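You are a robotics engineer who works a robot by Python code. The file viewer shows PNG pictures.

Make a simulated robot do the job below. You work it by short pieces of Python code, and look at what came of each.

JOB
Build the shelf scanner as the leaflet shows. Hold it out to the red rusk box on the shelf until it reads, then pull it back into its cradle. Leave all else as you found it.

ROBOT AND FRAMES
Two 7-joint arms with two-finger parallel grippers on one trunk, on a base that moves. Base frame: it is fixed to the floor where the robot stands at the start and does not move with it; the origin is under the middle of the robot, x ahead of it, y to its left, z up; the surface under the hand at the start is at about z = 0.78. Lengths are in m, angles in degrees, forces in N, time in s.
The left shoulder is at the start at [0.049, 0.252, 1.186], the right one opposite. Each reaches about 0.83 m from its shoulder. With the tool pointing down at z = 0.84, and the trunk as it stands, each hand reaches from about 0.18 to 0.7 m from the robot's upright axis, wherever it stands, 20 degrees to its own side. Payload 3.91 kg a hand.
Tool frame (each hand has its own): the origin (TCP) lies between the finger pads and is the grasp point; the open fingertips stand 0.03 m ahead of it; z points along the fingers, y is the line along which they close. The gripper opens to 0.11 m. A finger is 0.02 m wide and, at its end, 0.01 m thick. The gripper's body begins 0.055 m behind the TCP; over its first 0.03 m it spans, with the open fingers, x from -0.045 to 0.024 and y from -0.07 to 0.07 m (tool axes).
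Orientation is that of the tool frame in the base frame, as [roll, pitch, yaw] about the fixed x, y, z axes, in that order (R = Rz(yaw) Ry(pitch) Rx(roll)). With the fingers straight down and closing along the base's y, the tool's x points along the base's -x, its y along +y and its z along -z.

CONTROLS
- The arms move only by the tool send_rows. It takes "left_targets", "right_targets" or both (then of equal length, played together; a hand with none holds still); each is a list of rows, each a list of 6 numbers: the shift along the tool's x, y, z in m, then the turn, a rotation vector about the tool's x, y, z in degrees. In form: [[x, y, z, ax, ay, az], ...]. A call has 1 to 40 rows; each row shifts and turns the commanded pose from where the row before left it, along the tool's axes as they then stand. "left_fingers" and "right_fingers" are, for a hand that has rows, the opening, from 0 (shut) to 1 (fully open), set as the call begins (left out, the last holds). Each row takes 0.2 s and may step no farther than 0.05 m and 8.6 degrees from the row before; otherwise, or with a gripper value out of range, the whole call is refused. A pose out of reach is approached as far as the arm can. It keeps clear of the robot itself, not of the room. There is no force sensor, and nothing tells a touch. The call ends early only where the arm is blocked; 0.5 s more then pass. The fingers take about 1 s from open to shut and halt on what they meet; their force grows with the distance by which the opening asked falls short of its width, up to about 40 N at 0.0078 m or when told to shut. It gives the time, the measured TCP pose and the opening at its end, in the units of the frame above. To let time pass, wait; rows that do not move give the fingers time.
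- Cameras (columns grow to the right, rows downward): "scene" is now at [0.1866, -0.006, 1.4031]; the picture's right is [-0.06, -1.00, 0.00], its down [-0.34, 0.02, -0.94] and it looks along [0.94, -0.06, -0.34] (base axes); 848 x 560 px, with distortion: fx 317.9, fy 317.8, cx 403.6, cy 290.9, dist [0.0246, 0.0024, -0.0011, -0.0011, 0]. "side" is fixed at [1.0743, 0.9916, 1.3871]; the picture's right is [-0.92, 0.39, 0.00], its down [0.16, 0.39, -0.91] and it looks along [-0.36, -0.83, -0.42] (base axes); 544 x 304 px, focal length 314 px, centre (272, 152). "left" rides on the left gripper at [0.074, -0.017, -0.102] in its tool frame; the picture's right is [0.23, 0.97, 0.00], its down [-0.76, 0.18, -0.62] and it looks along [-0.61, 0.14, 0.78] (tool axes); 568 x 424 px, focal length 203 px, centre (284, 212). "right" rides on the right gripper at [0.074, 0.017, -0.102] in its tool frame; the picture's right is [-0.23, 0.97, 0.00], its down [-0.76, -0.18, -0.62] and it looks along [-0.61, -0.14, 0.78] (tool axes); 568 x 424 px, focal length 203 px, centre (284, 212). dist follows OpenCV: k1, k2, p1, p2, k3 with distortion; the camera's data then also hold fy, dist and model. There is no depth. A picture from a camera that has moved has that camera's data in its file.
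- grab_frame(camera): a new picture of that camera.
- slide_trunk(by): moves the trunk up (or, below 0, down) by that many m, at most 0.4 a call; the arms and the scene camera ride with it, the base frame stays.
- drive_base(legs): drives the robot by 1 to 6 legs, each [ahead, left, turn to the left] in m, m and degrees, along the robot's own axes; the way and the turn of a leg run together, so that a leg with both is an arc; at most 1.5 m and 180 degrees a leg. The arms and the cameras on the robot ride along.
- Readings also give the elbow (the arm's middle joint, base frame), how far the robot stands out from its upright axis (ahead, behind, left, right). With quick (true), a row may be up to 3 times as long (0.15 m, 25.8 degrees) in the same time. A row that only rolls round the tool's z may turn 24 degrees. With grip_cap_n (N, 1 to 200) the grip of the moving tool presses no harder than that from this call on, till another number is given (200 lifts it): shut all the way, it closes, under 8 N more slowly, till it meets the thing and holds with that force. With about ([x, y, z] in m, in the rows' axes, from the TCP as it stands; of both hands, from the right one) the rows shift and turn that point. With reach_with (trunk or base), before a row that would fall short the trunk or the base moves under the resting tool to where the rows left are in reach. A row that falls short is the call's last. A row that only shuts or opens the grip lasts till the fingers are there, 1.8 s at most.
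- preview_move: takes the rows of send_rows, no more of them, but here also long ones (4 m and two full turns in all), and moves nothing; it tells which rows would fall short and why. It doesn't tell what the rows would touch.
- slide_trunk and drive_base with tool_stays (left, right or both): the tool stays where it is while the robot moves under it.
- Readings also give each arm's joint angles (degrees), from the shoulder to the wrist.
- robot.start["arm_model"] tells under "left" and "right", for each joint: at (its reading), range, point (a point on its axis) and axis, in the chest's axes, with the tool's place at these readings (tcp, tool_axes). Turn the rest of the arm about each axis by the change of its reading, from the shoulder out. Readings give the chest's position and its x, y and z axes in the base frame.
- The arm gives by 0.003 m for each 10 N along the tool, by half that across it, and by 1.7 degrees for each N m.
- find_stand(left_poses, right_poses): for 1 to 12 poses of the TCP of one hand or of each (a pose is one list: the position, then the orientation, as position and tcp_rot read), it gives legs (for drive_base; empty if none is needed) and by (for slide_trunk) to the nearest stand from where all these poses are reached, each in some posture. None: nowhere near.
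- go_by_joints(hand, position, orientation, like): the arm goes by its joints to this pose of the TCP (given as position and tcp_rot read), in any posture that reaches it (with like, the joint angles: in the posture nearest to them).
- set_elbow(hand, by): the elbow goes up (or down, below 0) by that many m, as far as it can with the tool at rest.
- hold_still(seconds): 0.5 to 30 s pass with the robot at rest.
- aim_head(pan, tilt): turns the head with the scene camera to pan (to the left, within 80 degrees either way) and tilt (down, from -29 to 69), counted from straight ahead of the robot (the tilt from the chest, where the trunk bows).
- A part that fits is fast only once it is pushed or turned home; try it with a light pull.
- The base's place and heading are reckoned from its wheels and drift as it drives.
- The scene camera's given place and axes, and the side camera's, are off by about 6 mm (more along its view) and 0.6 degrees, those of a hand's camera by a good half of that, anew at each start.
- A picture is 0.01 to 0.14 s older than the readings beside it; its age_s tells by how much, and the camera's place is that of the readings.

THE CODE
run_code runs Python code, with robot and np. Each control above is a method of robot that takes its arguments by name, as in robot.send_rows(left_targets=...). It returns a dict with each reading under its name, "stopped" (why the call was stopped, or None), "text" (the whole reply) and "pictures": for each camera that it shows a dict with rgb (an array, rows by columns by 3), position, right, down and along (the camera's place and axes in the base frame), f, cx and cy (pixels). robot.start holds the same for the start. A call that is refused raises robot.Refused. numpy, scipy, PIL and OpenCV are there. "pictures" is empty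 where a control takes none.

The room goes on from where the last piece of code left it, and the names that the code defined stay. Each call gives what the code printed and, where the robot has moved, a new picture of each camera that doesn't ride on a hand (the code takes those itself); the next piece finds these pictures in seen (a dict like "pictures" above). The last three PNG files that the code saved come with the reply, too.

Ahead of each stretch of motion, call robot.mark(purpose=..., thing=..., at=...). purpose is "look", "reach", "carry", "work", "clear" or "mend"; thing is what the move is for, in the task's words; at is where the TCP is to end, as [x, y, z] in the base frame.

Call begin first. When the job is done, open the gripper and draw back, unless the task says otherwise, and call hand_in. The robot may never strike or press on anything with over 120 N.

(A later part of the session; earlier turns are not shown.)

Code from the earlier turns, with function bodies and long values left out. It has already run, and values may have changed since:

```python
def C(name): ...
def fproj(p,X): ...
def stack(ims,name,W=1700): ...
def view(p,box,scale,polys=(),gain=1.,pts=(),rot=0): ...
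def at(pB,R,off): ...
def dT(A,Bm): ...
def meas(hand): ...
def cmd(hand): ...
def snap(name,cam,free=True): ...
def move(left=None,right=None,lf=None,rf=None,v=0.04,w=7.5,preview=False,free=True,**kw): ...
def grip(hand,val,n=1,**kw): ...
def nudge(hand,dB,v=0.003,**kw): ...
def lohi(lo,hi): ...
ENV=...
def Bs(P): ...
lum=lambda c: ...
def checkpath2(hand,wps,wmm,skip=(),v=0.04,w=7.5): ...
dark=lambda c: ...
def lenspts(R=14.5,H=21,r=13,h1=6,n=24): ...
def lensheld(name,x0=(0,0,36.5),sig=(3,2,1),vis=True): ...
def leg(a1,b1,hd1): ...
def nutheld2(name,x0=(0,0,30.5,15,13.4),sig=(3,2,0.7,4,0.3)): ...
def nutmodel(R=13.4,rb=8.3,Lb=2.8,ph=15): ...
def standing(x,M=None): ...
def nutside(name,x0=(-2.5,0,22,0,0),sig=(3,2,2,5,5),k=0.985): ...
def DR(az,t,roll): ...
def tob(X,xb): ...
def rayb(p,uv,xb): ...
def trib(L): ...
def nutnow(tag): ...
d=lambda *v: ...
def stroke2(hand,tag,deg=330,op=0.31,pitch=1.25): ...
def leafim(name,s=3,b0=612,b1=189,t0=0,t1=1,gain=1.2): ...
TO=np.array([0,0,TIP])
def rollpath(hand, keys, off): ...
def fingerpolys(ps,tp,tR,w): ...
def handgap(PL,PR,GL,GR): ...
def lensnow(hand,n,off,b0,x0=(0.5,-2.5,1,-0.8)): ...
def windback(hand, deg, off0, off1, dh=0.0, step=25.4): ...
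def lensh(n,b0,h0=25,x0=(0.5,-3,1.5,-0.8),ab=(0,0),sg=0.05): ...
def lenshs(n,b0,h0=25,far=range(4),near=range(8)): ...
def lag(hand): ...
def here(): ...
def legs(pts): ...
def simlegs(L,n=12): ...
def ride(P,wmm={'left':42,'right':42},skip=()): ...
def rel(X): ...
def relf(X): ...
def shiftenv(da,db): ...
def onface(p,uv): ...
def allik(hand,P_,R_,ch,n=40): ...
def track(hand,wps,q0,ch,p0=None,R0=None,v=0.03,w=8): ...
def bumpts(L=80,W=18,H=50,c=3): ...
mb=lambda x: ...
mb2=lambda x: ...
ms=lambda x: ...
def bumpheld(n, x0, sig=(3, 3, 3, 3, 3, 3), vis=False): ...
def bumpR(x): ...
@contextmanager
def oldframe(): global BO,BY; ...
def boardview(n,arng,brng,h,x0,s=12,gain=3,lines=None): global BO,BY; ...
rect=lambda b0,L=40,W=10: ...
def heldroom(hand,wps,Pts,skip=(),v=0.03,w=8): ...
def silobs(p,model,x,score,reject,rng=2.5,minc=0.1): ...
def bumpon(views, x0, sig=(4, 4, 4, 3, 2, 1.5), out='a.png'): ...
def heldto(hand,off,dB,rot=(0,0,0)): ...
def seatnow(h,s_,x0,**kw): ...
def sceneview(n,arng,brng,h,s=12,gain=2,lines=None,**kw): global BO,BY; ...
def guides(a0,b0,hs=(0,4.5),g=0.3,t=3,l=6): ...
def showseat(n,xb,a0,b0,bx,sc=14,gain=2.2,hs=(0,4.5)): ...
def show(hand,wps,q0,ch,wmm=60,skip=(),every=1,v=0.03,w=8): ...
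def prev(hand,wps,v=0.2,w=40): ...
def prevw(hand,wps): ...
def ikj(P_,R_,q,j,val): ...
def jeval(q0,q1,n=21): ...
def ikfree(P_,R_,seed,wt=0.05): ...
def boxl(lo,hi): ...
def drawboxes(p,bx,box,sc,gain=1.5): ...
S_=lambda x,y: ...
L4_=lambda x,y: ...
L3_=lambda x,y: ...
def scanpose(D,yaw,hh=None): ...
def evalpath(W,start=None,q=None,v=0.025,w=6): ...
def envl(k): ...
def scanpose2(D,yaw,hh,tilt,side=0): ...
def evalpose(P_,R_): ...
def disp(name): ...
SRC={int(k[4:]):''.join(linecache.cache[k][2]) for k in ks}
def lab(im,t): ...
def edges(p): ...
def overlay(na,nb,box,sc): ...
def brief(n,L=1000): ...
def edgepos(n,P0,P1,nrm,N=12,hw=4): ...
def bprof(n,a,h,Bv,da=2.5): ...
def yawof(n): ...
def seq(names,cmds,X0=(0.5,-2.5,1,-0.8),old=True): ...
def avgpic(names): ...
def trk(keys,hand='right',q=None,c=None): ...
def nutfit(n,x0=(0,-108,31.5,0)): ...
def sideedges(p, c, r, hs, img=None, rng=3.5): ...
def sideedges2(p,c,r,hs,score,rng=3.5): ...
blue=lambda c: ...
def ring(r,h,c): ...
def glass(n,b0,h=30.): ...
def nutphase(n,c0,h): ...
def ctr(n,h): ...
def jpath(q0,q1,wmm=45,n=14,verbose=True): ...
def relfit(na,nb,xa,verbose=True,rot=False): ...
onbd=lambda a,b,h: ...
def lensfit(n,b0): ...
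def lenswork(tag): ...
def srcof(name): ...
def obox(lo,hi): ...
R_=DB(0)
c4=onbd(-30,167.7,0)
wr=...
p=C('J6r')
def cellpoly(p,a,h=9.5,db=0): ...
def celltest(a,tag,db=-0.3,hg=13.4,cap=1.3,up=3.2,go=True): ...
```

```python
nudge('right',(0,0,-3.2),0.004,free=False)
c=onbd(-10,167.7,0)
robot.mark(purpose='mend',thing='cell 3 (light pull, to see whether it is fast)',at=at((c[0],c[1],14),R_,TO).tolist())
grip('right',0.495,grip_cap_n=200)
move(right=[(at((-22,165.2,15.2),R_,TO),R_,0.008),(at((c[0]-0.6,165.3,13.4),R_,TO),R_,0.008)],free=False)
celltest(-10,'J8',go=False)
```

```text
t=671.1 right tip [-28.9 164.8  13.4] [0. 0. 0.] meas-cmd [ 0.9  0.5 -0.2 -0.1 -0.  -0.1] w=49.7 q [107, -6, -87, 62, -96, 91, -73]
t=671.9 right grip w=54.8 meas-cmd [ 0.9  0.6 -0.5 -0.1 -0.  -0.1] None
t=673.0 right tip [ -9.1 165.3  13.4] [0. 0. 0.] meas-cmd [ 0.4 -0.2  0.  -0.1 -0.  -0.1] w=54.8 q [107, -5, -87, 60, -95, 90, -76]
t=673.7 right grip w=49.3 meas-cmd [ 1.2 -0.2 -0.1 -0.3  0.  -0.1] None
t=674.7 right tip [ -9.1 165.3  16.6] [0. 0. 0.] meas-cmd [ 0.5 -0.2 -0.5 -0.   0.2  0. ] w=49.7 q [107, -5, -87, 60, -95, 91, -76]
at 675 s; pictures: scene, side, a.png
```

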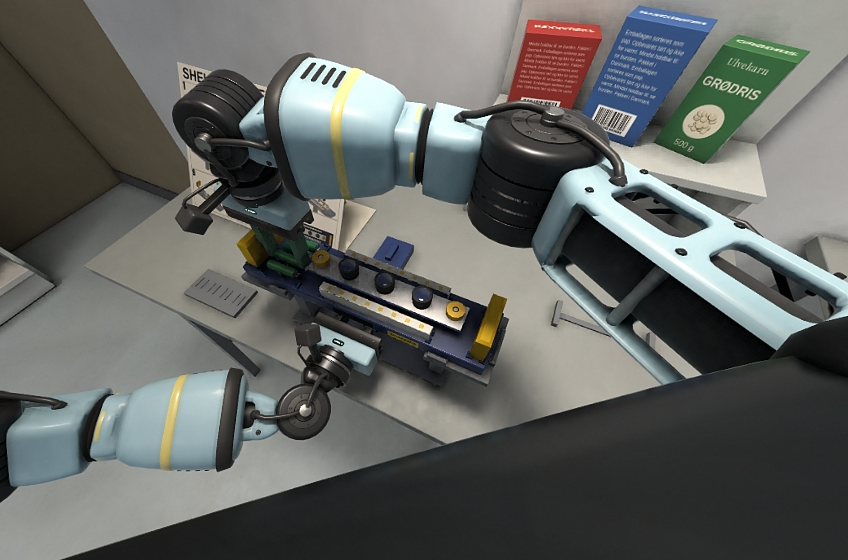

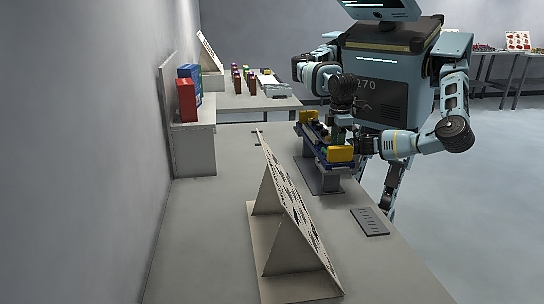

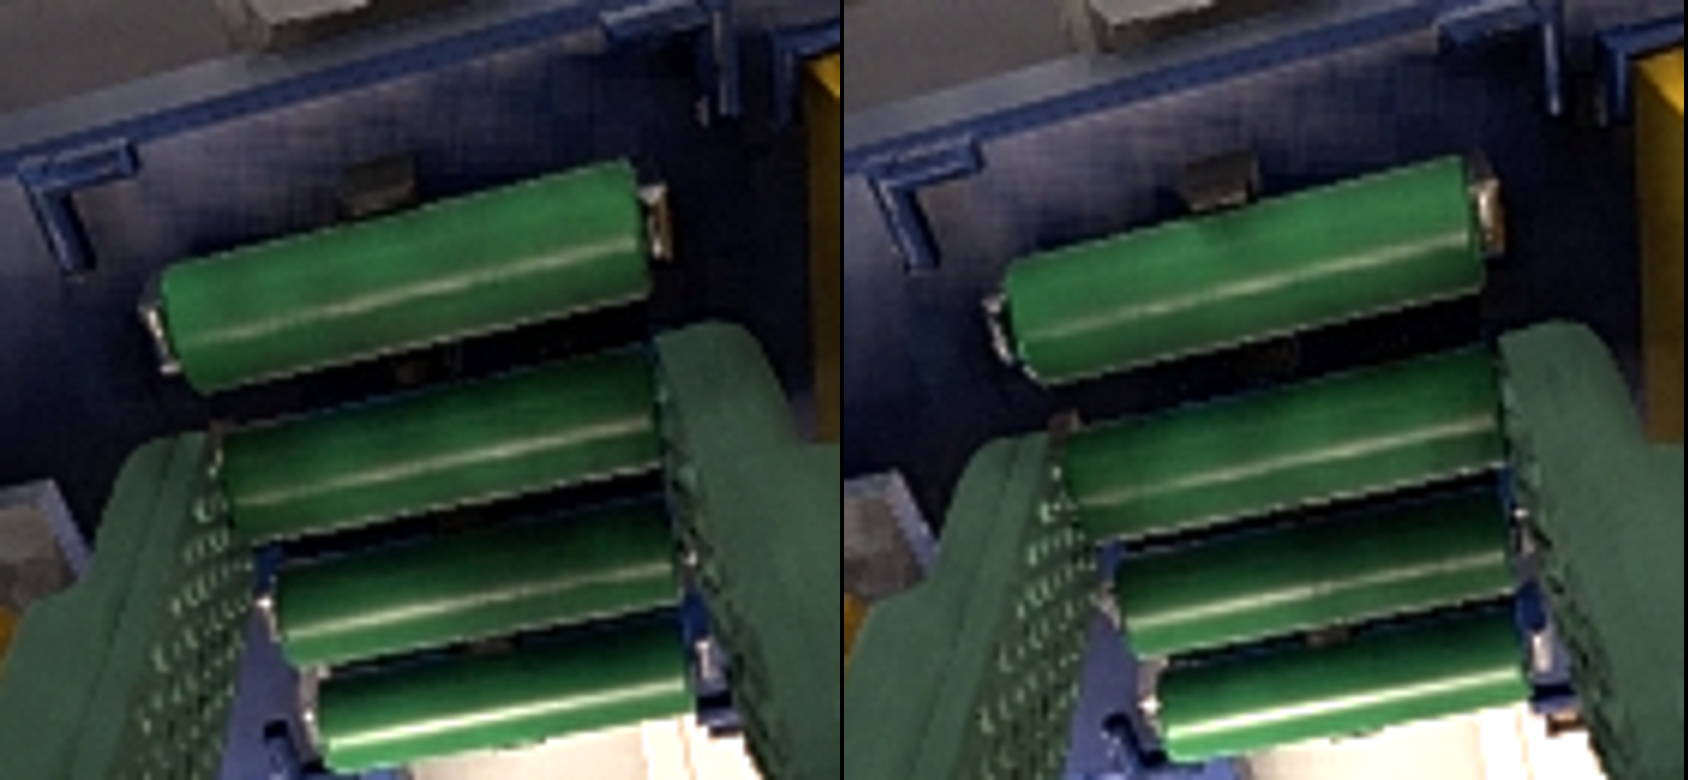

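```python
nudge('right',(0,0,-3.2),0.004,free=False)
c=onbd(10,167.7,0)
robot.mark(purpose='mend',thing='cell 2 (light pull, to see whether it is fast)',at=at((c[0],c[1],14),R_,TO).tolist())
grip('right',0.495,grip_cap_n=200)
move(right=[(at((-2,165.3,15.2),R_,TO),R_,0.008),(at((c[0]-0.6,165.3,13.4),R_,TO),R_,0.008)],free=False)
celltest(10,'J9',go=False)
```

```text
t=675.3 right tip [ -9.1 165.3  13.4] [0. 0. 0.] meas-cmd [ 0.8 -0.5  0.1 -0.   0.2 -0. ] w=49.7 q [107, -5, -87, 60, -95, 90, -76]
t=675.8 right grip w=54.7 meas-cmd [ 0.6 -0.5 -0.1 -0.   0.2 -0. ] None
t=676.9 right tip [ 10.9 165.3  13.4] [0. 0. 0.] meas-cmd [-0.3  0.2 -0.  -0.   0.1  0. ] w=54.7 q [107, -5, -87, 57, -95, 90, -79]
t=682.0 right grip w=51.0 meas-cmd [-0.1  0.1  0.8 -0.2  0.2  0. ] None
t=683.7 right tip [ 10.9 165.3  16.6] [0. 0. 0.] meas-cmd [-0.2  1.6 -0.4 -0.3  0.2  0. ] w=49.3 q [107, -5, -87, 56, -95, 91, -79]
at 684 s; pictures: scene, side, a.png
```

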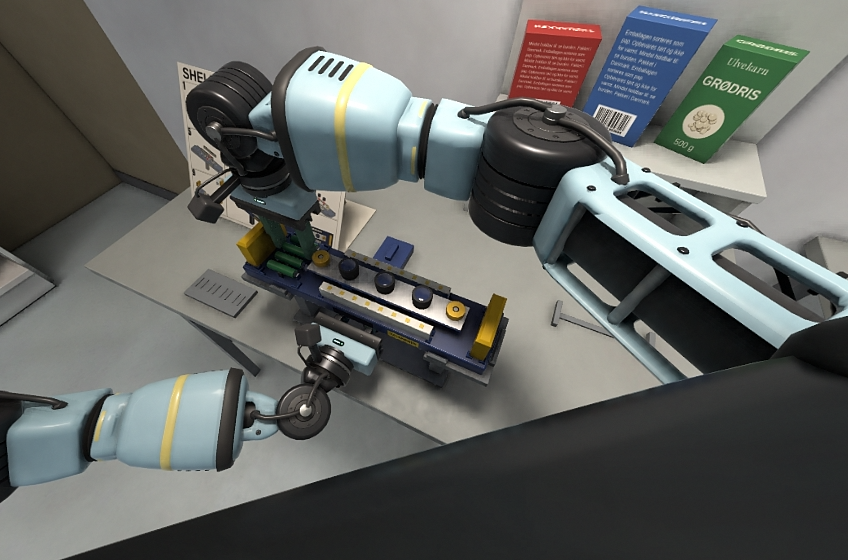

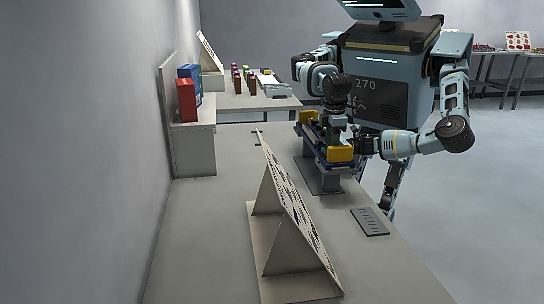

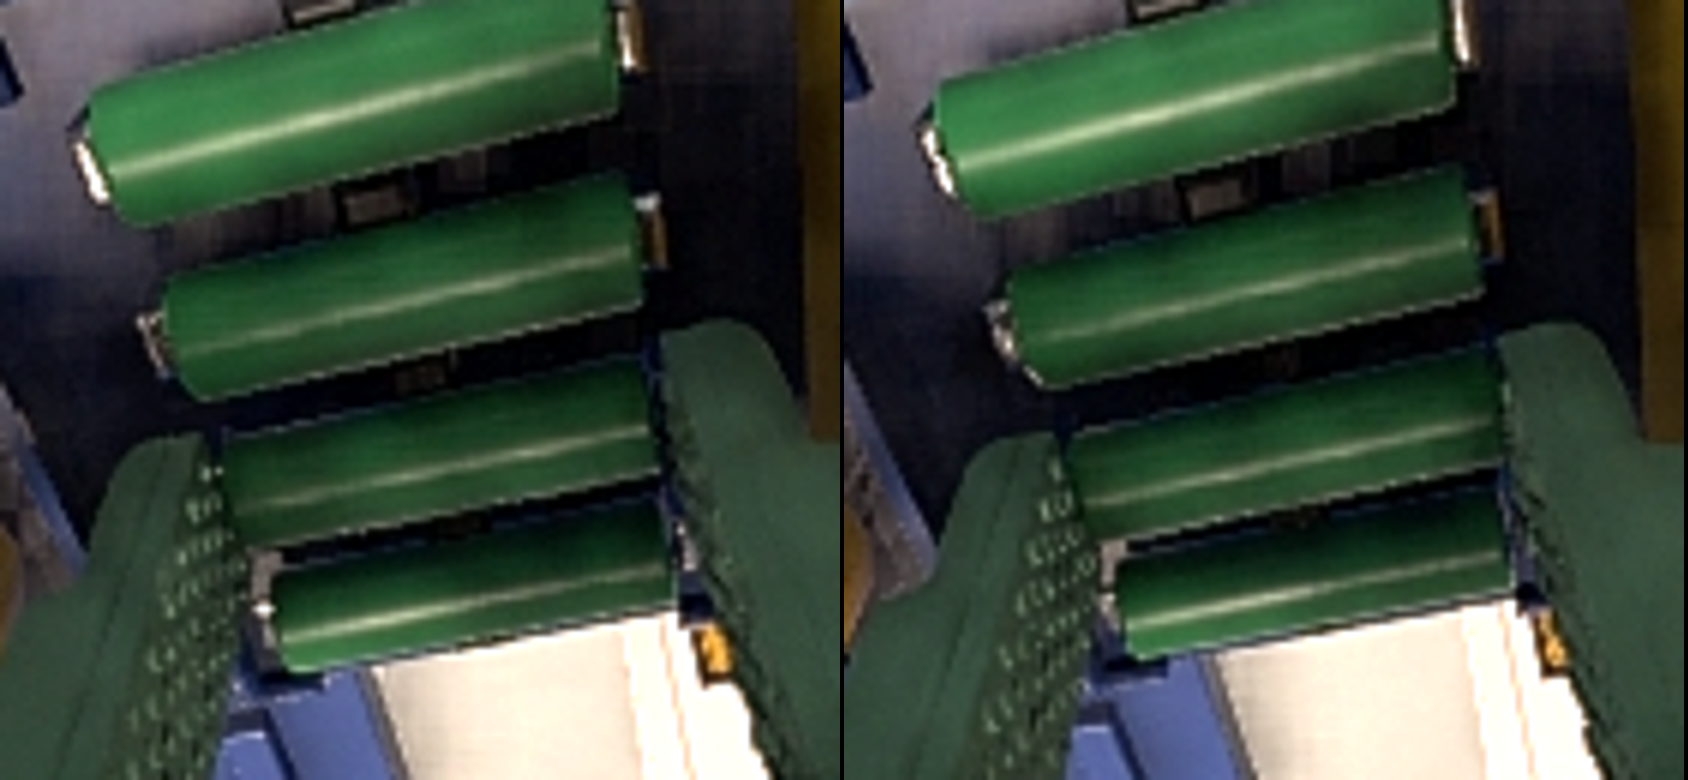

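```python
print(srcof('edgepos')[1])
from scipy.ndimage import map_coordinates,gaussian_filter1d
def cellrows(name):
    im=C(name)['rgb'].astype(float);g=im[...,1]-0.5*(im[...,0]+im[...,2])
    t=np.arange(-55,65,0.1);out=[]
    s=np.linspace(-22,22,45)
    # lines across the cells, following their slant
    P=np.array([288.,178.])[None,None]+t[:,None,None]*np.array([0.17,0.985])+s[None,:,None]*np.stack([np.ones_like(t),-(0.215-0.0011*t)],-1)[:,None,:]
    v=map_coordinates(g,[P[...,1]-.5,P[...,0]-.5],order=3).mean(1);dv=gaussian_filter1d(v,5,order=1)
    ex=[i for i in range(8,len(t)-8) if abs(dv[i])==np.abs(dv[i-8:i+9]).max() and abs(dv[i])>0.35]
    print(name,[('%+.1f'%t[i])+('u' if dv[i]>0 else 'd') for i in ex])
for n in('J7a','J7b','J8a','J8b','J9a','J9b'): cellrows(n)
```

```text
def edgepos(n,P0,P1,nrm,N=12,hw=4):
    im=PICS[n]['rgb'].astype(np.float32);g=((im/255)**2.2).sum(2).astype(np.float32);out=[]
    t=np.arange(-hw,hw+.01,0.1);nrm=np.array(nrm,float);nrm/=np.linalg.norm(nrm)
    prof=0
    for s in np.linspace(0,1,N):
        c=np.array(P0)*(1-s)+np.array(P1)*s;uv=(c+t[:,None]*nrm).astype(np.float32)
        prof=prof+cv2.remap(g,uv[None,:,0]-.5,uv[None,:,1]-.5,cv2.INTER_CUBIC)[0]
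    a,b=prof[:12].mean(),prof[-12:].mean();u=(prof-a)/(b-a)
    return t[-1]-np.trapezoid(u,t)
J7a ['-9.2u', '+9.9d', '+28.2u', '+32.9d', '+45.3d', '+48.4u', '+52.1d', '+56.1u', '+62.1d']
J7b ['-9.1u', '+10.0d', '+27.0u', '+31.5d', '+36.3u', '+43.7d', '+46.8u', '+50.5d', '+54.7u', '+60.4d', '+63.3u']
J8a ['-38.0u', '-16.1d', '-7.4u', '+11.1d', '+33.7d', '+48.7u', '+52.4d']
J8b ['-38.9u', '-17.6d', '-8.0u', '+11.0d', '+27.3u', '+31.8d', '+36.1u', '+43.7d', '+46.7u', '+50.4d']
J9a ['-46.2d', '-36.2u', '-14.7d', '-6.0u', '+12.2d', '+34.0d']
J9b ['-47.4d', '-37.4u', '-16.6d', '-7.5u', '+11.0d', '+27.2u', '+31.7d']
at 684 s; pictures: none, as the robot has not moved
```

```python
nudge('right',(0,0,2.2),0.003,free=False);snap('J9c','right',False);cellrows('J9b');cellrows('J9c')
stack([view(C('J9'+n),(215,105,355,235),6,gain=1.8) for n in'bc'],'a.png')
```

```text
t=684.3 right tip [ 10.9 165.3  18.8] [0. 0. 0.] meas-cmd [-0.8 -0.5 -0.6  0.1  0.5 -0. ] w=49.9 q [107, -4, -87, 57, -95, 91, -79]
J9b ['-47.4d', '-37.4u', '-16.6d', '-7.5u', '+11.0d', '+27.2u', '+31.7d']
J9c ['-48.3d', '-38.6u', '-17.9d', '-7.7u', '+11.0d', '+25.6u', '+30.1d']
at 684 s; pictures: scene, side, a.png
```

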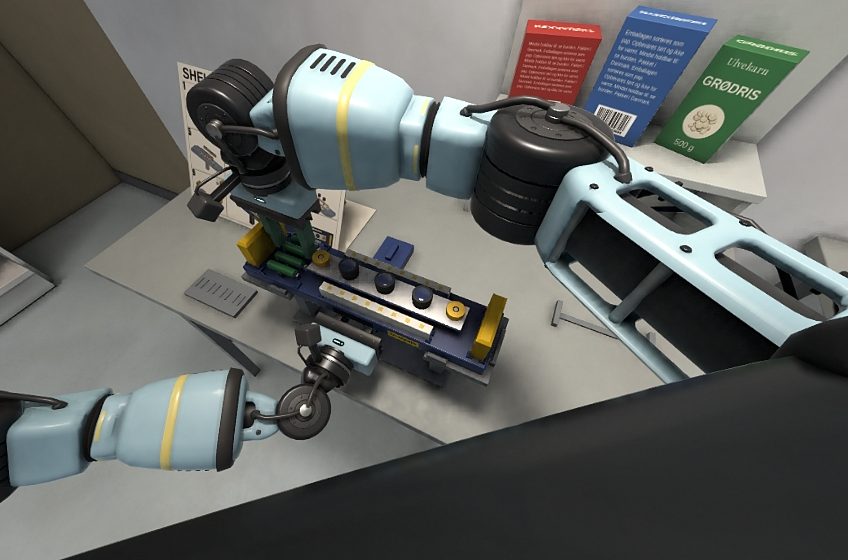

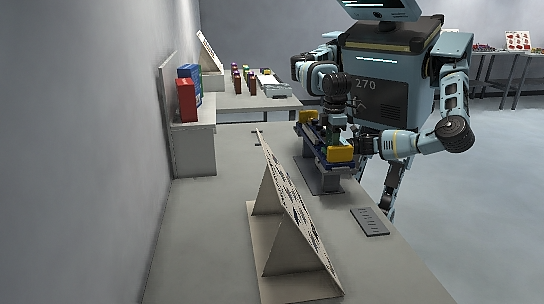

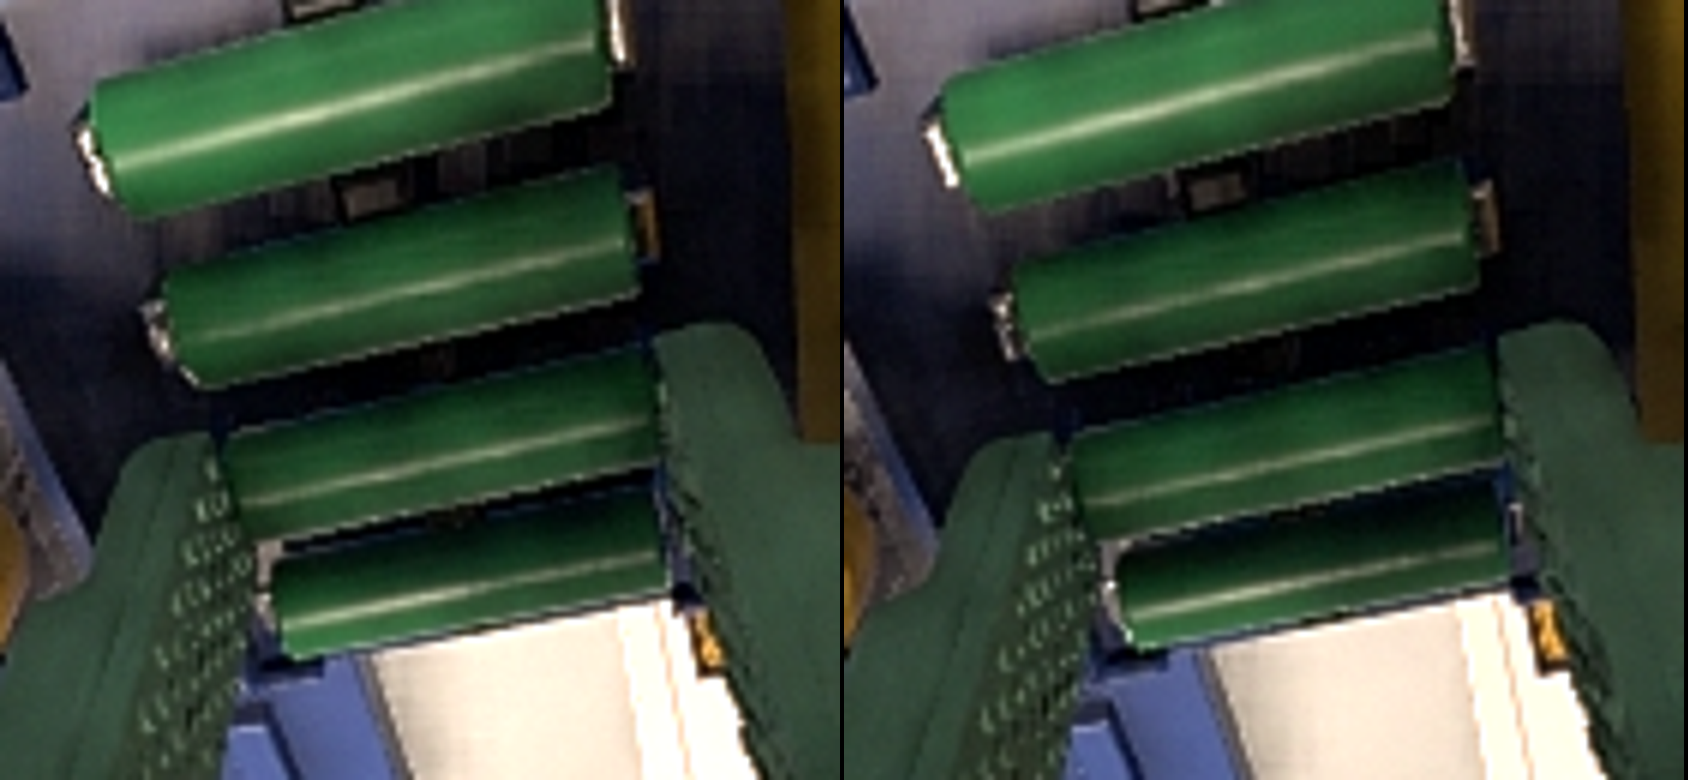

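```python
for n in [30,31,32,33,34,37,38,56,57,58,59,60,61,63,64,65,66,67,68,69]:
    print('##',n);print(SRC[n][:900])
ims=[lab(view(C(n),(215,95,365,225),3.7,gain=1.6),n) for n in ['L7','L8','L9','L10','L11','Lh1','Lp1','Lq1','Lh2','Lp2','Lq2']]
stack(ims,'a.png')
```

```text
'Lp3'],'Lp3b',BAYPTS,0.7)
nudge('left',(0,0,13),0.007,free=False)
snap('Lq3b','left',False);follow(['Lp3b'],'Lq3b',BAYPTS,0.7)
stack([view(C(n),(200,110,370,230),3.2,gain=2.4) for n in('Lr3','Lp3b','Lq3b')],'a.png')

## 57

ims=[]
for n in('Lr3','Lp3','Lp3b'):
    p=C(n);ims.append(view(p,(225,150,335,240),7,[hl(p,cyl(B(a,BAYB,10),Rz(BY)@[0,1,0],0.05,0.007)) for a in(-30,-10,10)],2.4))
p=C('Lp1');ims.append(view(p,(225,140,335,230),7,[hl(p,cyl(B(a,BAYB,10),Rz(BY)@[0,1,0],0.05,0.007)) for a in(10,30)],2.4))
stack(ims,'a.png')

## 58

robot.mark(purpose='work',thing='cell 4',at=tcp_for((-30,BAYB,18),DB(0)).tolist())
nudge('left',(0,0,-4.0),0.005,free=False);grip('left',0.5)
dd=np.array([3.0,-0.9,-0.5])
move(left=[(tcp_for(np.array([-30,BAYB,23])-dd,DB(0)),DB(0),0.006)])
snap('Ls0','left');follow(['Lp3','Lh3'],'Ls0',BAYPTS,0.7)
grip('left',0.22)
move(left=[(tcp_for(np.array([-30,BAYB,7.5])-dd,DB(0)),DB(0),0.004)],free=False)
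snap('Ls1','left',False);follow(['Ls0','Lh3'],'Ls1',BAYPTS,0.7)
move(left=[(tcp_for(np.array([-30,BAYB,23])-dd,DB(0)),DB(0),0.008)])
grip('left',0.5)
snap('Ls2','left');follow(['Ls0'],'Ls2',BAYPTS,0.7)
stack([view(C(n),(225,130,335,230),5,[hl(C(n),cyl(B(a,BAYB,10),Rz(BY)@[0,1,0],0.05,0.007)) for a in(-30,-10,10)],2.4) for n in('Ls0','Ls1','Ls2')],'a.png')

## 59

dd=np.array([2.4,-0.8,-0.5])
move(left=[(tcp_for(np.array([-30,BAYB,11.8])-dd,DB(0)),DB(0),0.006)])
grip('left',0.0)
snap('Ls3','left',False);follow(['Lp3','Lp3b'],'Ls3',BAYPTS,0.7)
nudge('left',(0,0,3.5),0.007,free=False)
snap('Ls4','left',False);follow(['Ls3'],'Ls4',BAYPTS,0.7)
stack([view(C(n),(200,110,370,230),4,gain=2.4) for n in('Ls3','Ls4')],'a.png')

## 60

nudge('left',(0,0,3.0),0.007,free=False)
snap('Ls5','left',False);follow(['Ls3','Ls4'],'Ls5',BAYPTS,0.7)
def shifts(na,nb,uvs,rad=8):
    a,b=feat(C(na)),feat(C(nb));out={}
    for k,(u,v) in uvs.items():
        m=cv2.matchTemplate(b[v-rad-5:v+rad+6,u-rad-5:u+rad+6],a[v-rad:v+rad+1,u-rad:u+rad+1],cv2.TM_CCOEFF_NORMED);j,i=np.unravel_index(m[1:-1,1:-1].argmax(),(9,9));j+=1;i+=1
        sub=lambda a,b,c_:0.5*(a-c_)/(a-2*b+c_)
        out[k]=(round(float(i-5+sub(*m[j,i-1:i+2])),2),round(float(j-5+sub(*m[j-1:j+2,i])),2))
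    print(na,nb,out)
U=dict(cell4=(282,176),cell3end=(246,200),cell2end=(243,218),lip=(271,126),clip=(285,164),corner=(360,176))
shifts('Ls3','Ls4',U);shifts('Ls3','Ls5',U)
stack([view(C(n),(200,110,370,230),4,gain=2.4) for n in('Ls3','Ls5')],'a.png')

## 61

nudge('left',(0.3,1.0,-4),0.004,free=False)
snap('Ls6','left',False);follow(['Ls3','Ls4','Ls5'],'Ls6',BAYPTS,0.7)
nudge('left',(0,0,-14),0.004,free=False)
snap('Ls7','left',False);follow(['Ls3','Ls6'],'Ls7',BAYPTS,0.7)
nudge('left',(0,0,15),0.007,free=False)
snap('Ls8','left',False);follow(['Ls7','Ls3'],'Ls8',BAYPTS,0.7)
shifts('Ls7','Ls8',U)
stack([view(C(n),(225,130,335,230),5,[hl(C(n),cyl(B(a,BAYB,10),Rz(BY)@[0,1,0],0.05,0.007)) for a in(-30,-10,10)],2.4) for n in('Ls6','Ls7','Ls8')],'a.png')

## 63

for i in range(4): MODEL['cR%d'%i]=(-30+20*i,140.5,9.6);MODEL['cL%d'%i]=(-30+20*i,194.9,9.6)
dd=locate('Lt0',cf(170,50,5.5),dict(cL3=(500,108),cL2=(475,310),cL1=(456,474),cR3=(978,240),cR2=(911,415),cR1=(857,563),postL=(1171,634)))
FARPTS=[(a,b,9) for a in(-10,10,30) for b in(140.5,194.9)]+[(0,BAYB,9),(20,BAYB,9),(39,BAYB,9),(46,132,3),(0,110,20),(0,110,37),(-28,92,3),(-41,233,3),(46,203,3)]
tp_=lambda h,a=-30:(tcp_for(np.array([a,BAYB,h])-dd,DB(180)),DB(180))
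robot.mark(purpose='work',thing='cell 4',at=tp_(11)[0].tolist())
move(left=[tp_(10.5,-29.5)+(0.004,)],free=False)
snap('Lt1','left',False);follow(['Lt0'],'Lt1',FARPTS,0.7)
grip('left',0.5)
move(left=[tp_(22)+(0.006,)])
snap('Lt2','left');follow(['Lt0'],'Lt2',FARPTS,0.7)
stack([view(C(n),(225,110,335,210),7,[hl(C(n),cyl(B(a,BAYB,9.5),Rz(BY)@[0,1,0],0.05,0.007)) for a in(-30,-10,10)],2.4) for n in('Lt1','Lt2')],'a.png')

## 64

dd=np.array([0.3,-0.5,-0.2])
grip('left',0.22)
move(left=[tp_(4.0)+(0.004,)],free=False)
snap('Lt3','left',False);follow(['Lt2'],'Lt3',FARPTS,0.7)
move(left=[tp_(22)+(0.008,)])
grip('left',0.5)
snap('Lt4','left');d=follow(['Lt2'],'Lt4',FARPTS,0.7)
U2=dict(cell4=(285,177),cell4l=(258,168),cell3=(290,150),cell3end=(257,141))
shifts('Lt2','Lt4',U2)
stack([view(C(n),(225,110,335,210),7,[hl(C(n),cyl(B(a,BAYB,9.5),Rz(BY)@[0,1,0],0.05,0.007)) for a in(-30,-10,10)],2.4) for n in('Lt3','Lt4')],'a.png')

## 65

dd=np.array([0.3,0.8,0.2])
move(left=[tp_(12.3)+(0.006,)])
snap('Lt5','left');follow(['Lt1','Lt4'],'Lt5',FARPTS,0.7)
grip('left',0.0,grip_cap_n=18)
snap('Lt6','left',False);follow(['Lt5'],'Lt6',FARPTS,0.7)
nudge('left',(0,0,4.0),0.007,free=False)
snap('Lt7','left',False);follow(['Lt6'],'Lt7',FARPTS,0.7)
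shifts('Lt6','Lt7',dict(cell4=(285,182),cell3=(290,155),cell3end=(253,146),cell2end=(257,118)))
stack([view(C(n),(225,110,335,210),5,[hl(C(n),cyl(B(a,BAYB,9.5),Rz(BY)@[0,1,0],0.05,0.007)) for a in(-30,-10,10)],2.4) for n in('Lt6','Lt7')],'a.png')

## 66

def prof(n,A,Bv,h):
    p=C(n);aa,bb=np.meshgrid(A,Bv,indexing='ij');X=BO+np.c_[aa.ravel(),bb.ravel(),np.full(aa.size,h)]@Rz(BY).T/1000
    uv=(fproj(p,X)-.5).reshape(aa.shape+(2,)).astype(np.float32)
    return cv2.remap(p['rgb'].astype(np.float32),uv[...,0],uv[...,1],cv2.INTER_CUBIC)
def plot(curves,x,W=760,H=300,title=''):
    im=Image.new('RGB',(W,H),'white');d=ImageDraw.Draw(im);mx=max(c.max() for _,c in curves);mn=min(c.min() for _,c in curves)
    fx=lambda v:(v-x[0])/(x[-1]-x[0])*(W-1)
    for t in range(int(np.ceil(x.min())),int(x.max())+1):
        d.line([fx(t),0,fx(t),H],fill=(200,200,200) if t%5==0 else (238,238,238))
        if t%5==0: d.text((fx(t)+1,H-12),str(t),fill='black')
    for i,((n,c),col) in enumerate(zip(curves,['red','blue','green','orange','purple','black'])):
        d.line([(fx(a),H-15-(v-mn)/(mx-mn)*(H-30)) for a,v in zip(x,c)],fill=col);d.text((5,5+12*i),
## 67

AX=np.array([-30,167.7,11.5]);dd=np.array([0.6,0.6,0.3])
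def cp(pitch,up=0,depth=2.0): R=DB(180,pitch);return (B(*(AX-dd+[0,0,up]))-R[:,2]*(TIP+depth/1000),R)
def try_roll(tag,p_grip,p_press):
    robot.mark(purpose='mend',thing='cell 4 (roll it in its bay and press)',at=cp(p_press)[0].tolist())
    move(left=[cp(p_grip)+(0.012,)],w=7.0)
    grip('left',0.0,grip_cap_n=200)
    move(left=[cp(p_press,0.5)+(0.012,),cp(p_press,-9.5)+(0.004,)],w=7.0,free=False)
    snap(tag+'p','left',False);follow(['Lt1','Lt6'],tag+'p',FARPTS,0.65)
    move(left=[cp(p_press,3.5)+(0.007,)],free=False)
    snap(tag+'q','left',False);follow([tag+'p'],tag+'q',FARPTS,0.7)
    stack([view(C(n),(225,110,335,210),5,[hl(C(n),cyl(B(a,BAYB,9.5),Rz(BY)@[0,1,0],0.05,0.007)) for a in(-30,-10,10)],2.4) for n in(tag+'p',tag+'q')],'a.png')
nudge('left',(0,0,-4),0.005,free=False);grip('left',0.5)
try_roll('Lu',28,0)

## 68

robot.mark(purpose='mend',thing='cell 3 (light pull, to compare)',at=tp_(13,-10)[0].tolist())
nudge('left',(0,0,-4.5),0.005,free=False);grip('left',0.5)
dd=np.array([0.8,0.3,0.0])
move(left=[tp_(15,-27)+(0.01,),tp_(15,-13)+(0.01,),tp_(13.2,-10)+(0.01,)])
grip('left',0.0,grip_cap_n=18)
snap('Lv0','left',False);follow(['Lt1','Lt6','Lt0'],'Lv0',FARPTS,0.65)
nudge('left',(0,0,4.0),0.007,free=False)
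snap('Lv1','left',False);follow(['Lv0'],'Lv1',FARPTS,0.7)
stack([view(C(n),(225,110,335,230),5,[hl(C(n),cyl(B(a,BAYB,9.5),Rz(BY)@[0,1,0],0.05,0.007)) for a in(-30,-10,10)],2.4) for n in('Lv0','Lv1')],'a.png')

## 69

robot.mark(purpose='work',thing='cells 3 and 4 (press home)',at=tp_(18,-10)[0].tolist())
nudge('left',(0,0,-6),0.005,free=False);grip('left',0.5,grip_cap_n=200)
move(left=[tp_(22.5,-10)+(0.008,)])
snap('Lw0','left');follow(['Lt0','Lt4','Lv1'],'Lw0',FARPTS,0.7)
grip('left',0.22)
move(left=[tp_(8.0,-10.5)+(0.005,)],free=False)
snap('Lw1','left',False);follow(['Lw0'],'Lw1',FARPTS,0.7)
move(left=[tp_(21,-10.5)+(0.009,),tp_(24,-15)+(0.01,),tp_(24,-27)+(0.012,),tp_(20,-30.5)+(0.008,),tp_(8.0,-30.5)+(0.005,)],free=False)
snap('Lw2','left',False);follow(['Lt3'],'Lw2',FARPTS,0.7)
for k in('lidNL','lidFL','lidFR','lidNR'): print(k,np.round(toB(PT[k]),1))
at 684 s; pictures: a.png
```

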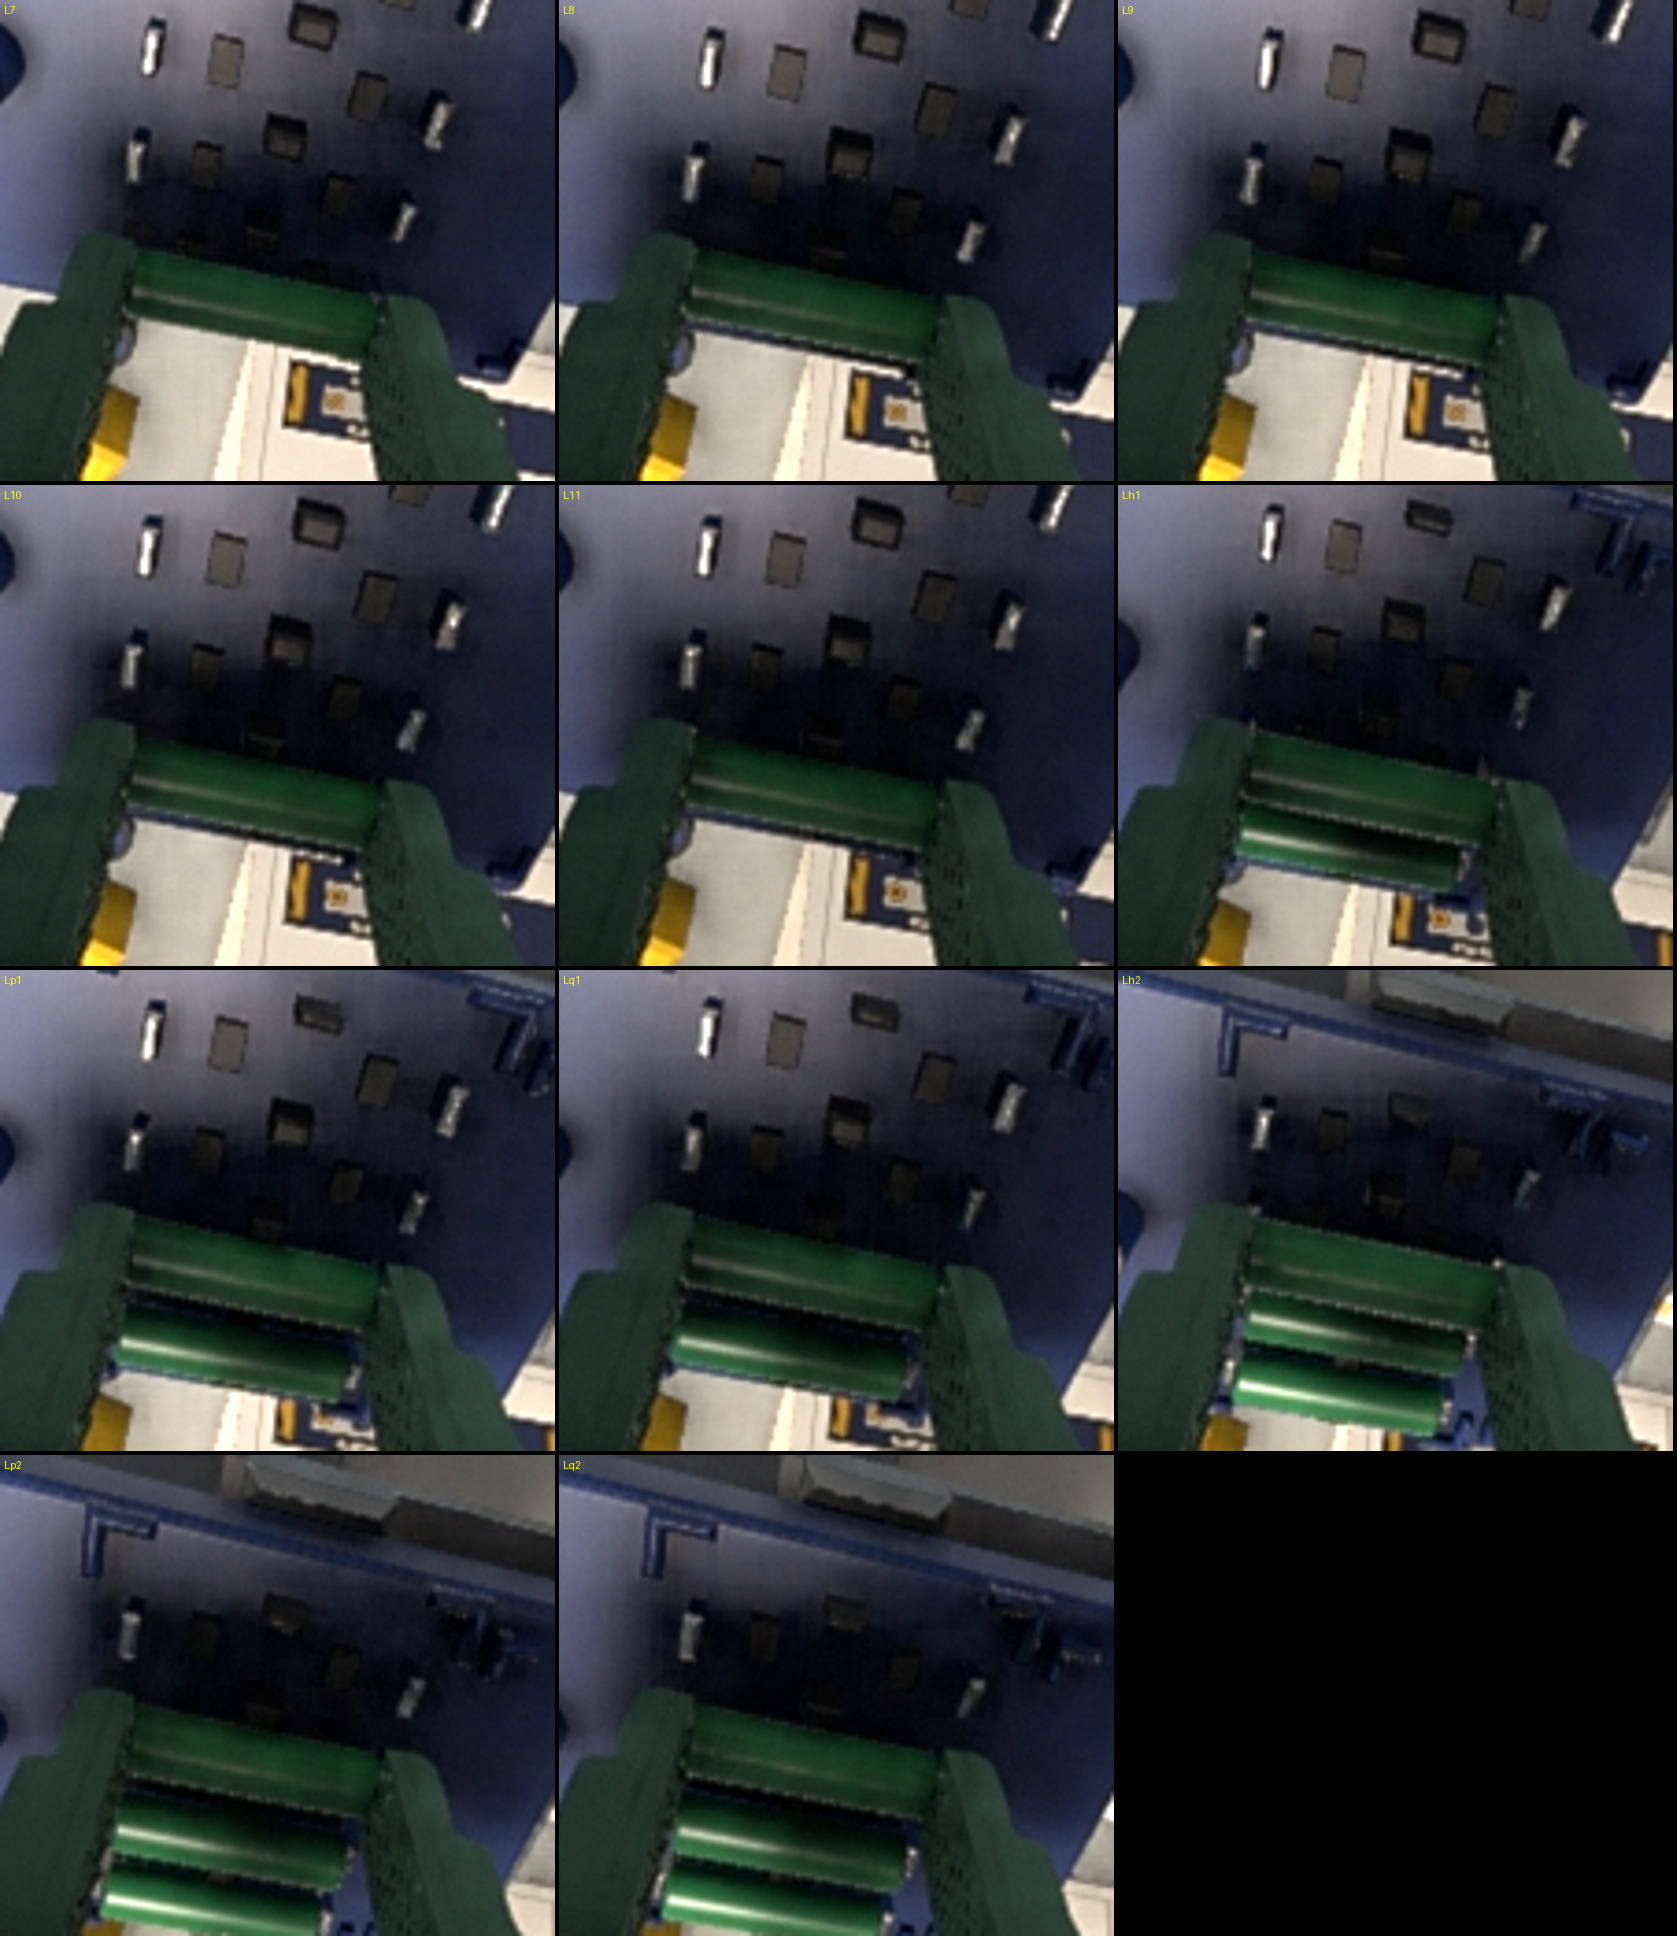

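```python
robot.mark(purpose='mend',thing='cell 2 (press it home)',at=at((10.9,165.3,15),R_,TO).tolist())
move(right=[(at((11.2,165.0,15.4),R_,TO),R_,0.003)],free=False);snap('K0a','right',False)
move(right=[(at((11.2,165.0,1.5),R_,TO),R_,0.004)],rf=0.0,grip_cap_n=200,free=False);snap('K0b','right',False)
move(right=[(at((11.2,165.0,13.9),R_,TO),R_,0.006)],free=False);snap('K0c','right',False)
for n in('K0a','K0b','K0c'): cellrows(n)
disp('K0d')
stack([view(C('K0'+n),(215,105,355,235),4,gain=1.8) for n in'abc'],'a.png')
```

```text
t=684.9 right tip [ 11.2 165.   15.4] [0. 0. 0.] meas-cmd [-0.4  0.1 -0.2  0.1  0.5 -0. ] w=49.9 q [107, -4, -87, 57, -95, 90, -79]
t=686.0 right tip [ 11.2 165.    1.5] [0. 0. 0.] meas-cmd [ 0.1  0.6 10.7  0.3 -0.3  0. ] w=48.6 q [107, -5, -87, 57, -96, 90, -79]
t=686.7 right tip [ 11.2 165.   13.9] [0. 0. 0.] meas-cmd [-0.2 -0.1 -1.7 -0.1  0.   0. ] w=48.8 q [107, -4, -87, 57, -95, 90, -79]
K0a ['-47.8d', '-37.9u', '-16.9d', '-7.4u', '+11.2d', '+27.7u', '+32.1d']
K0b ['-45.8d', '-35.7u', '-14.3d', '+13.3d', '+30.3u', '+34.7d']
K0c ['-46.1d', '-35.8u', '-14.6d', '+13.4d', '+30.1u', '+34.5d']
K0d display mean [4. 4. 6.] max [6. 7. 9.]
at 687 s; pictures: scene, side, a.png
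```

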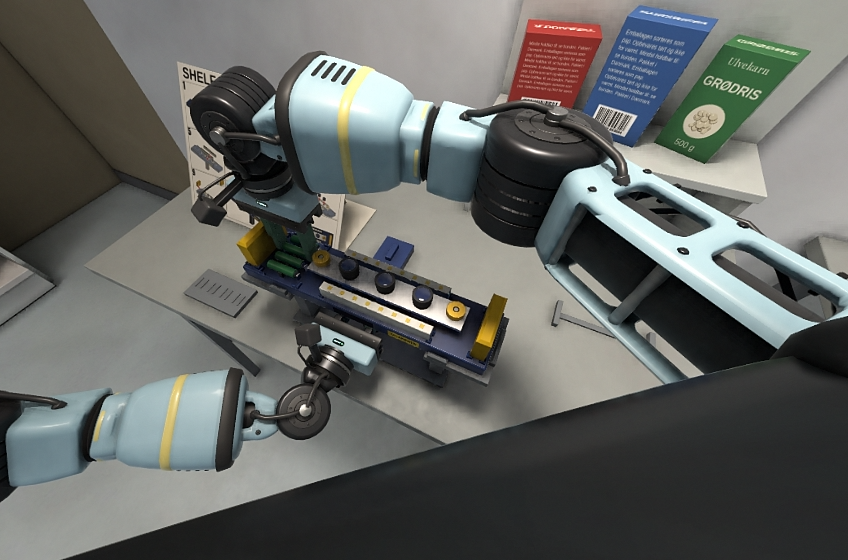

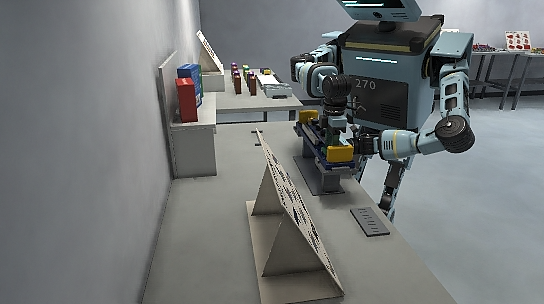

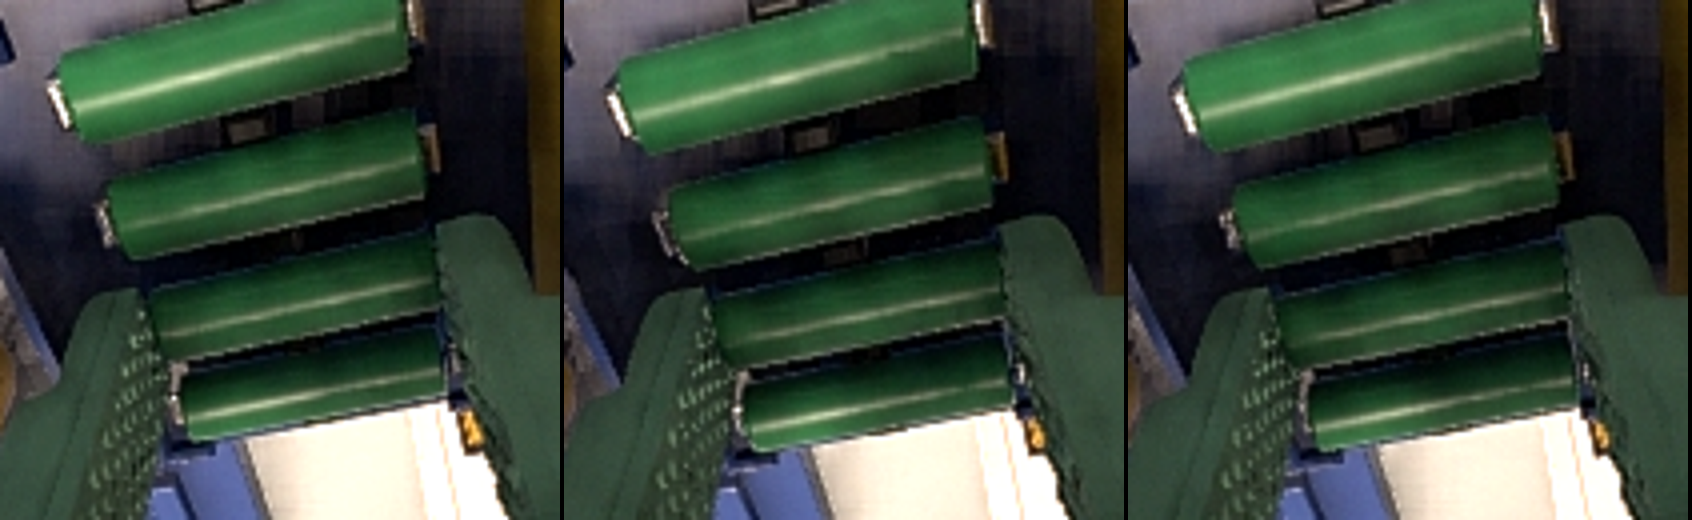

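```python
nudge('right',(0,0,-1.6),0.003,free=False)
grip('right',0.485)
nudge('right',(0,0,2.0),0.003,free=False)
celltest(10,'K1',go=False,cap=1.3,up=2.8)
for n in('K1a','K1b'): cellrows(n)
```

```text
t=687.3 right tip [ 11.2 165.   12.3] [0. 0. 0.] meas-cmd [ 0.  -0.6 -0.4 -0.1 -0.  -0. ] w=48.8 q [107, -4, -87, 57, -95, 90, -79]
t=688.1 right grip w=53.6 meas-cmd [ 0.2 -0.4 -0.3 -0.1 -0.1 -0. ] None
t=688.6 right tip [ 11.2 165.   14.3] [0. 0. 0.] meas-cmd [ 0.9 -0.4  0.  -0.1 -0.   0. ] w=53.6 q [107, -4, -87, 57, -95, 90, -79]
t=689.9 right grip w=49.7 meas-cmd [ 0.8 -1.1 -0.6 -0.2 -0.1 -0. ] None
t=690.3 right tip [ 11.2 165.   17.1] [0. 0. 0.] meas-cmd [ 1.1 -0.7 -3.4 -0.2 -0.1 -0. ] w=49.5 q [107, -4, -87, 57, -95, 90, -79]
K1a ['-47.4d', '-37.3u', '-16.1d', '+10.9d', '+28.3u', '+32.7d']
K1b ['-47.4d', '-37.3u', '-16.2d', '+10.8d', '+28.2u', '+32.7d']
at 690 s; pictures: scene, side, a.png
```

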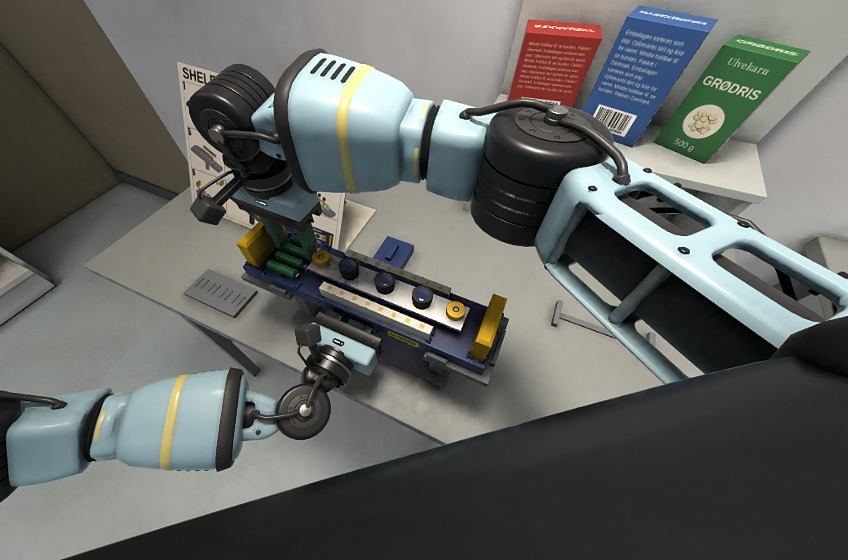

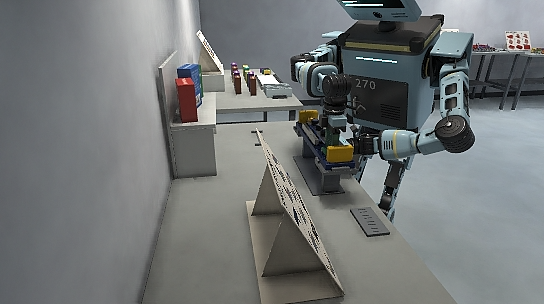

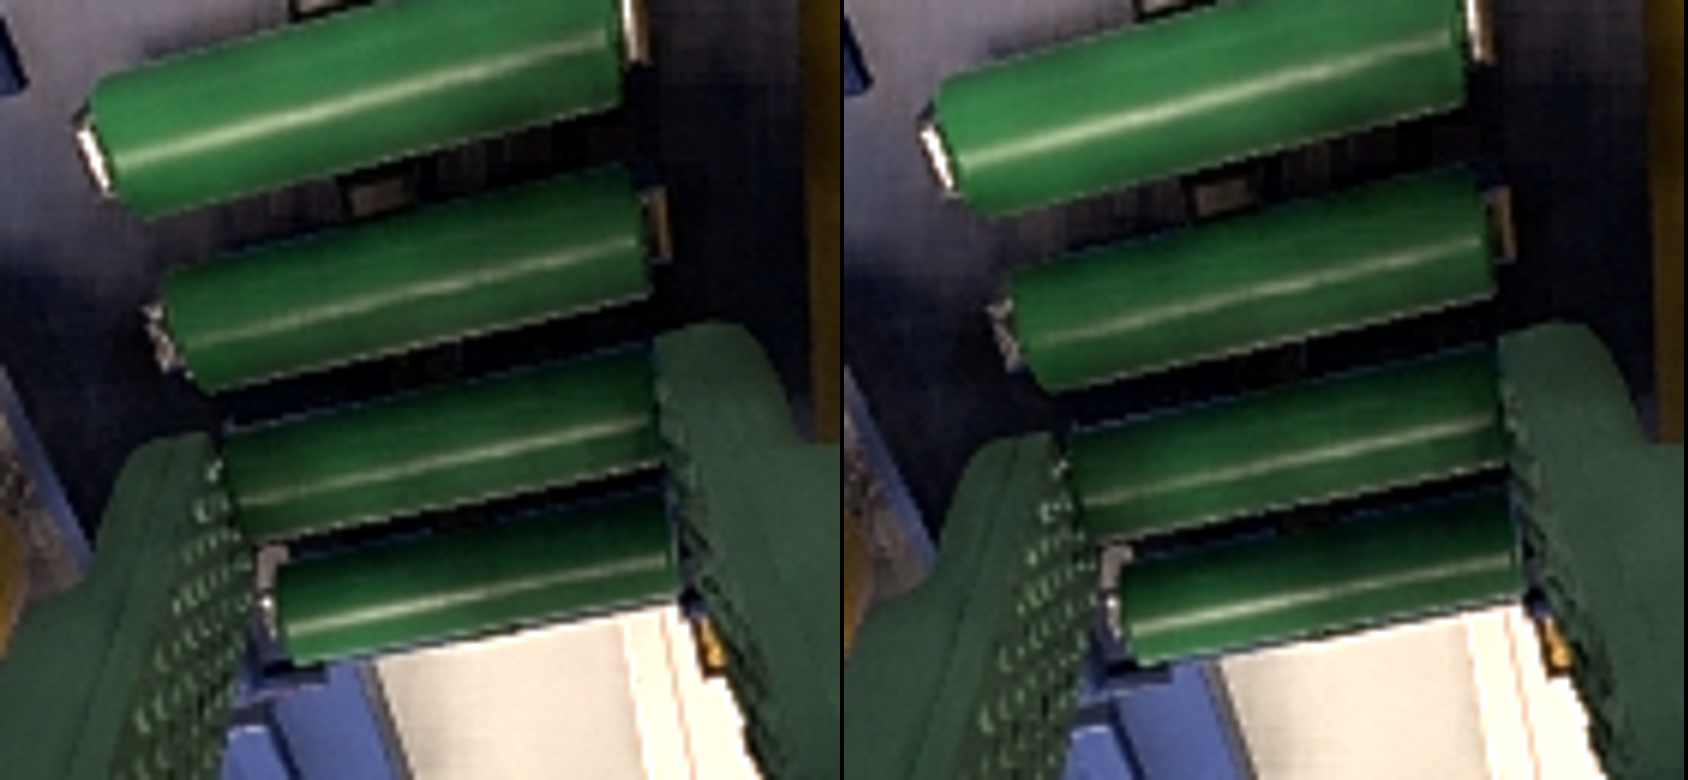

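```python
snap('K1c','right',False);cellrows('K1c');print(np.round(dT(cmd('right'),meas('right')),1))
g=robot.grab_frame(camera='right');print(g['text'][:900])
```

```text
K1c ['-47.5d', '-37.4u', '-16.1d', '-7.0u', '+11.0d', '+28.2u', '+32.7d']
[ 1.1 -0.7 -3.4 -0.2 -0.1 -0. ]
taken
at 690 s; pictures: none, as the robot has not moved
```

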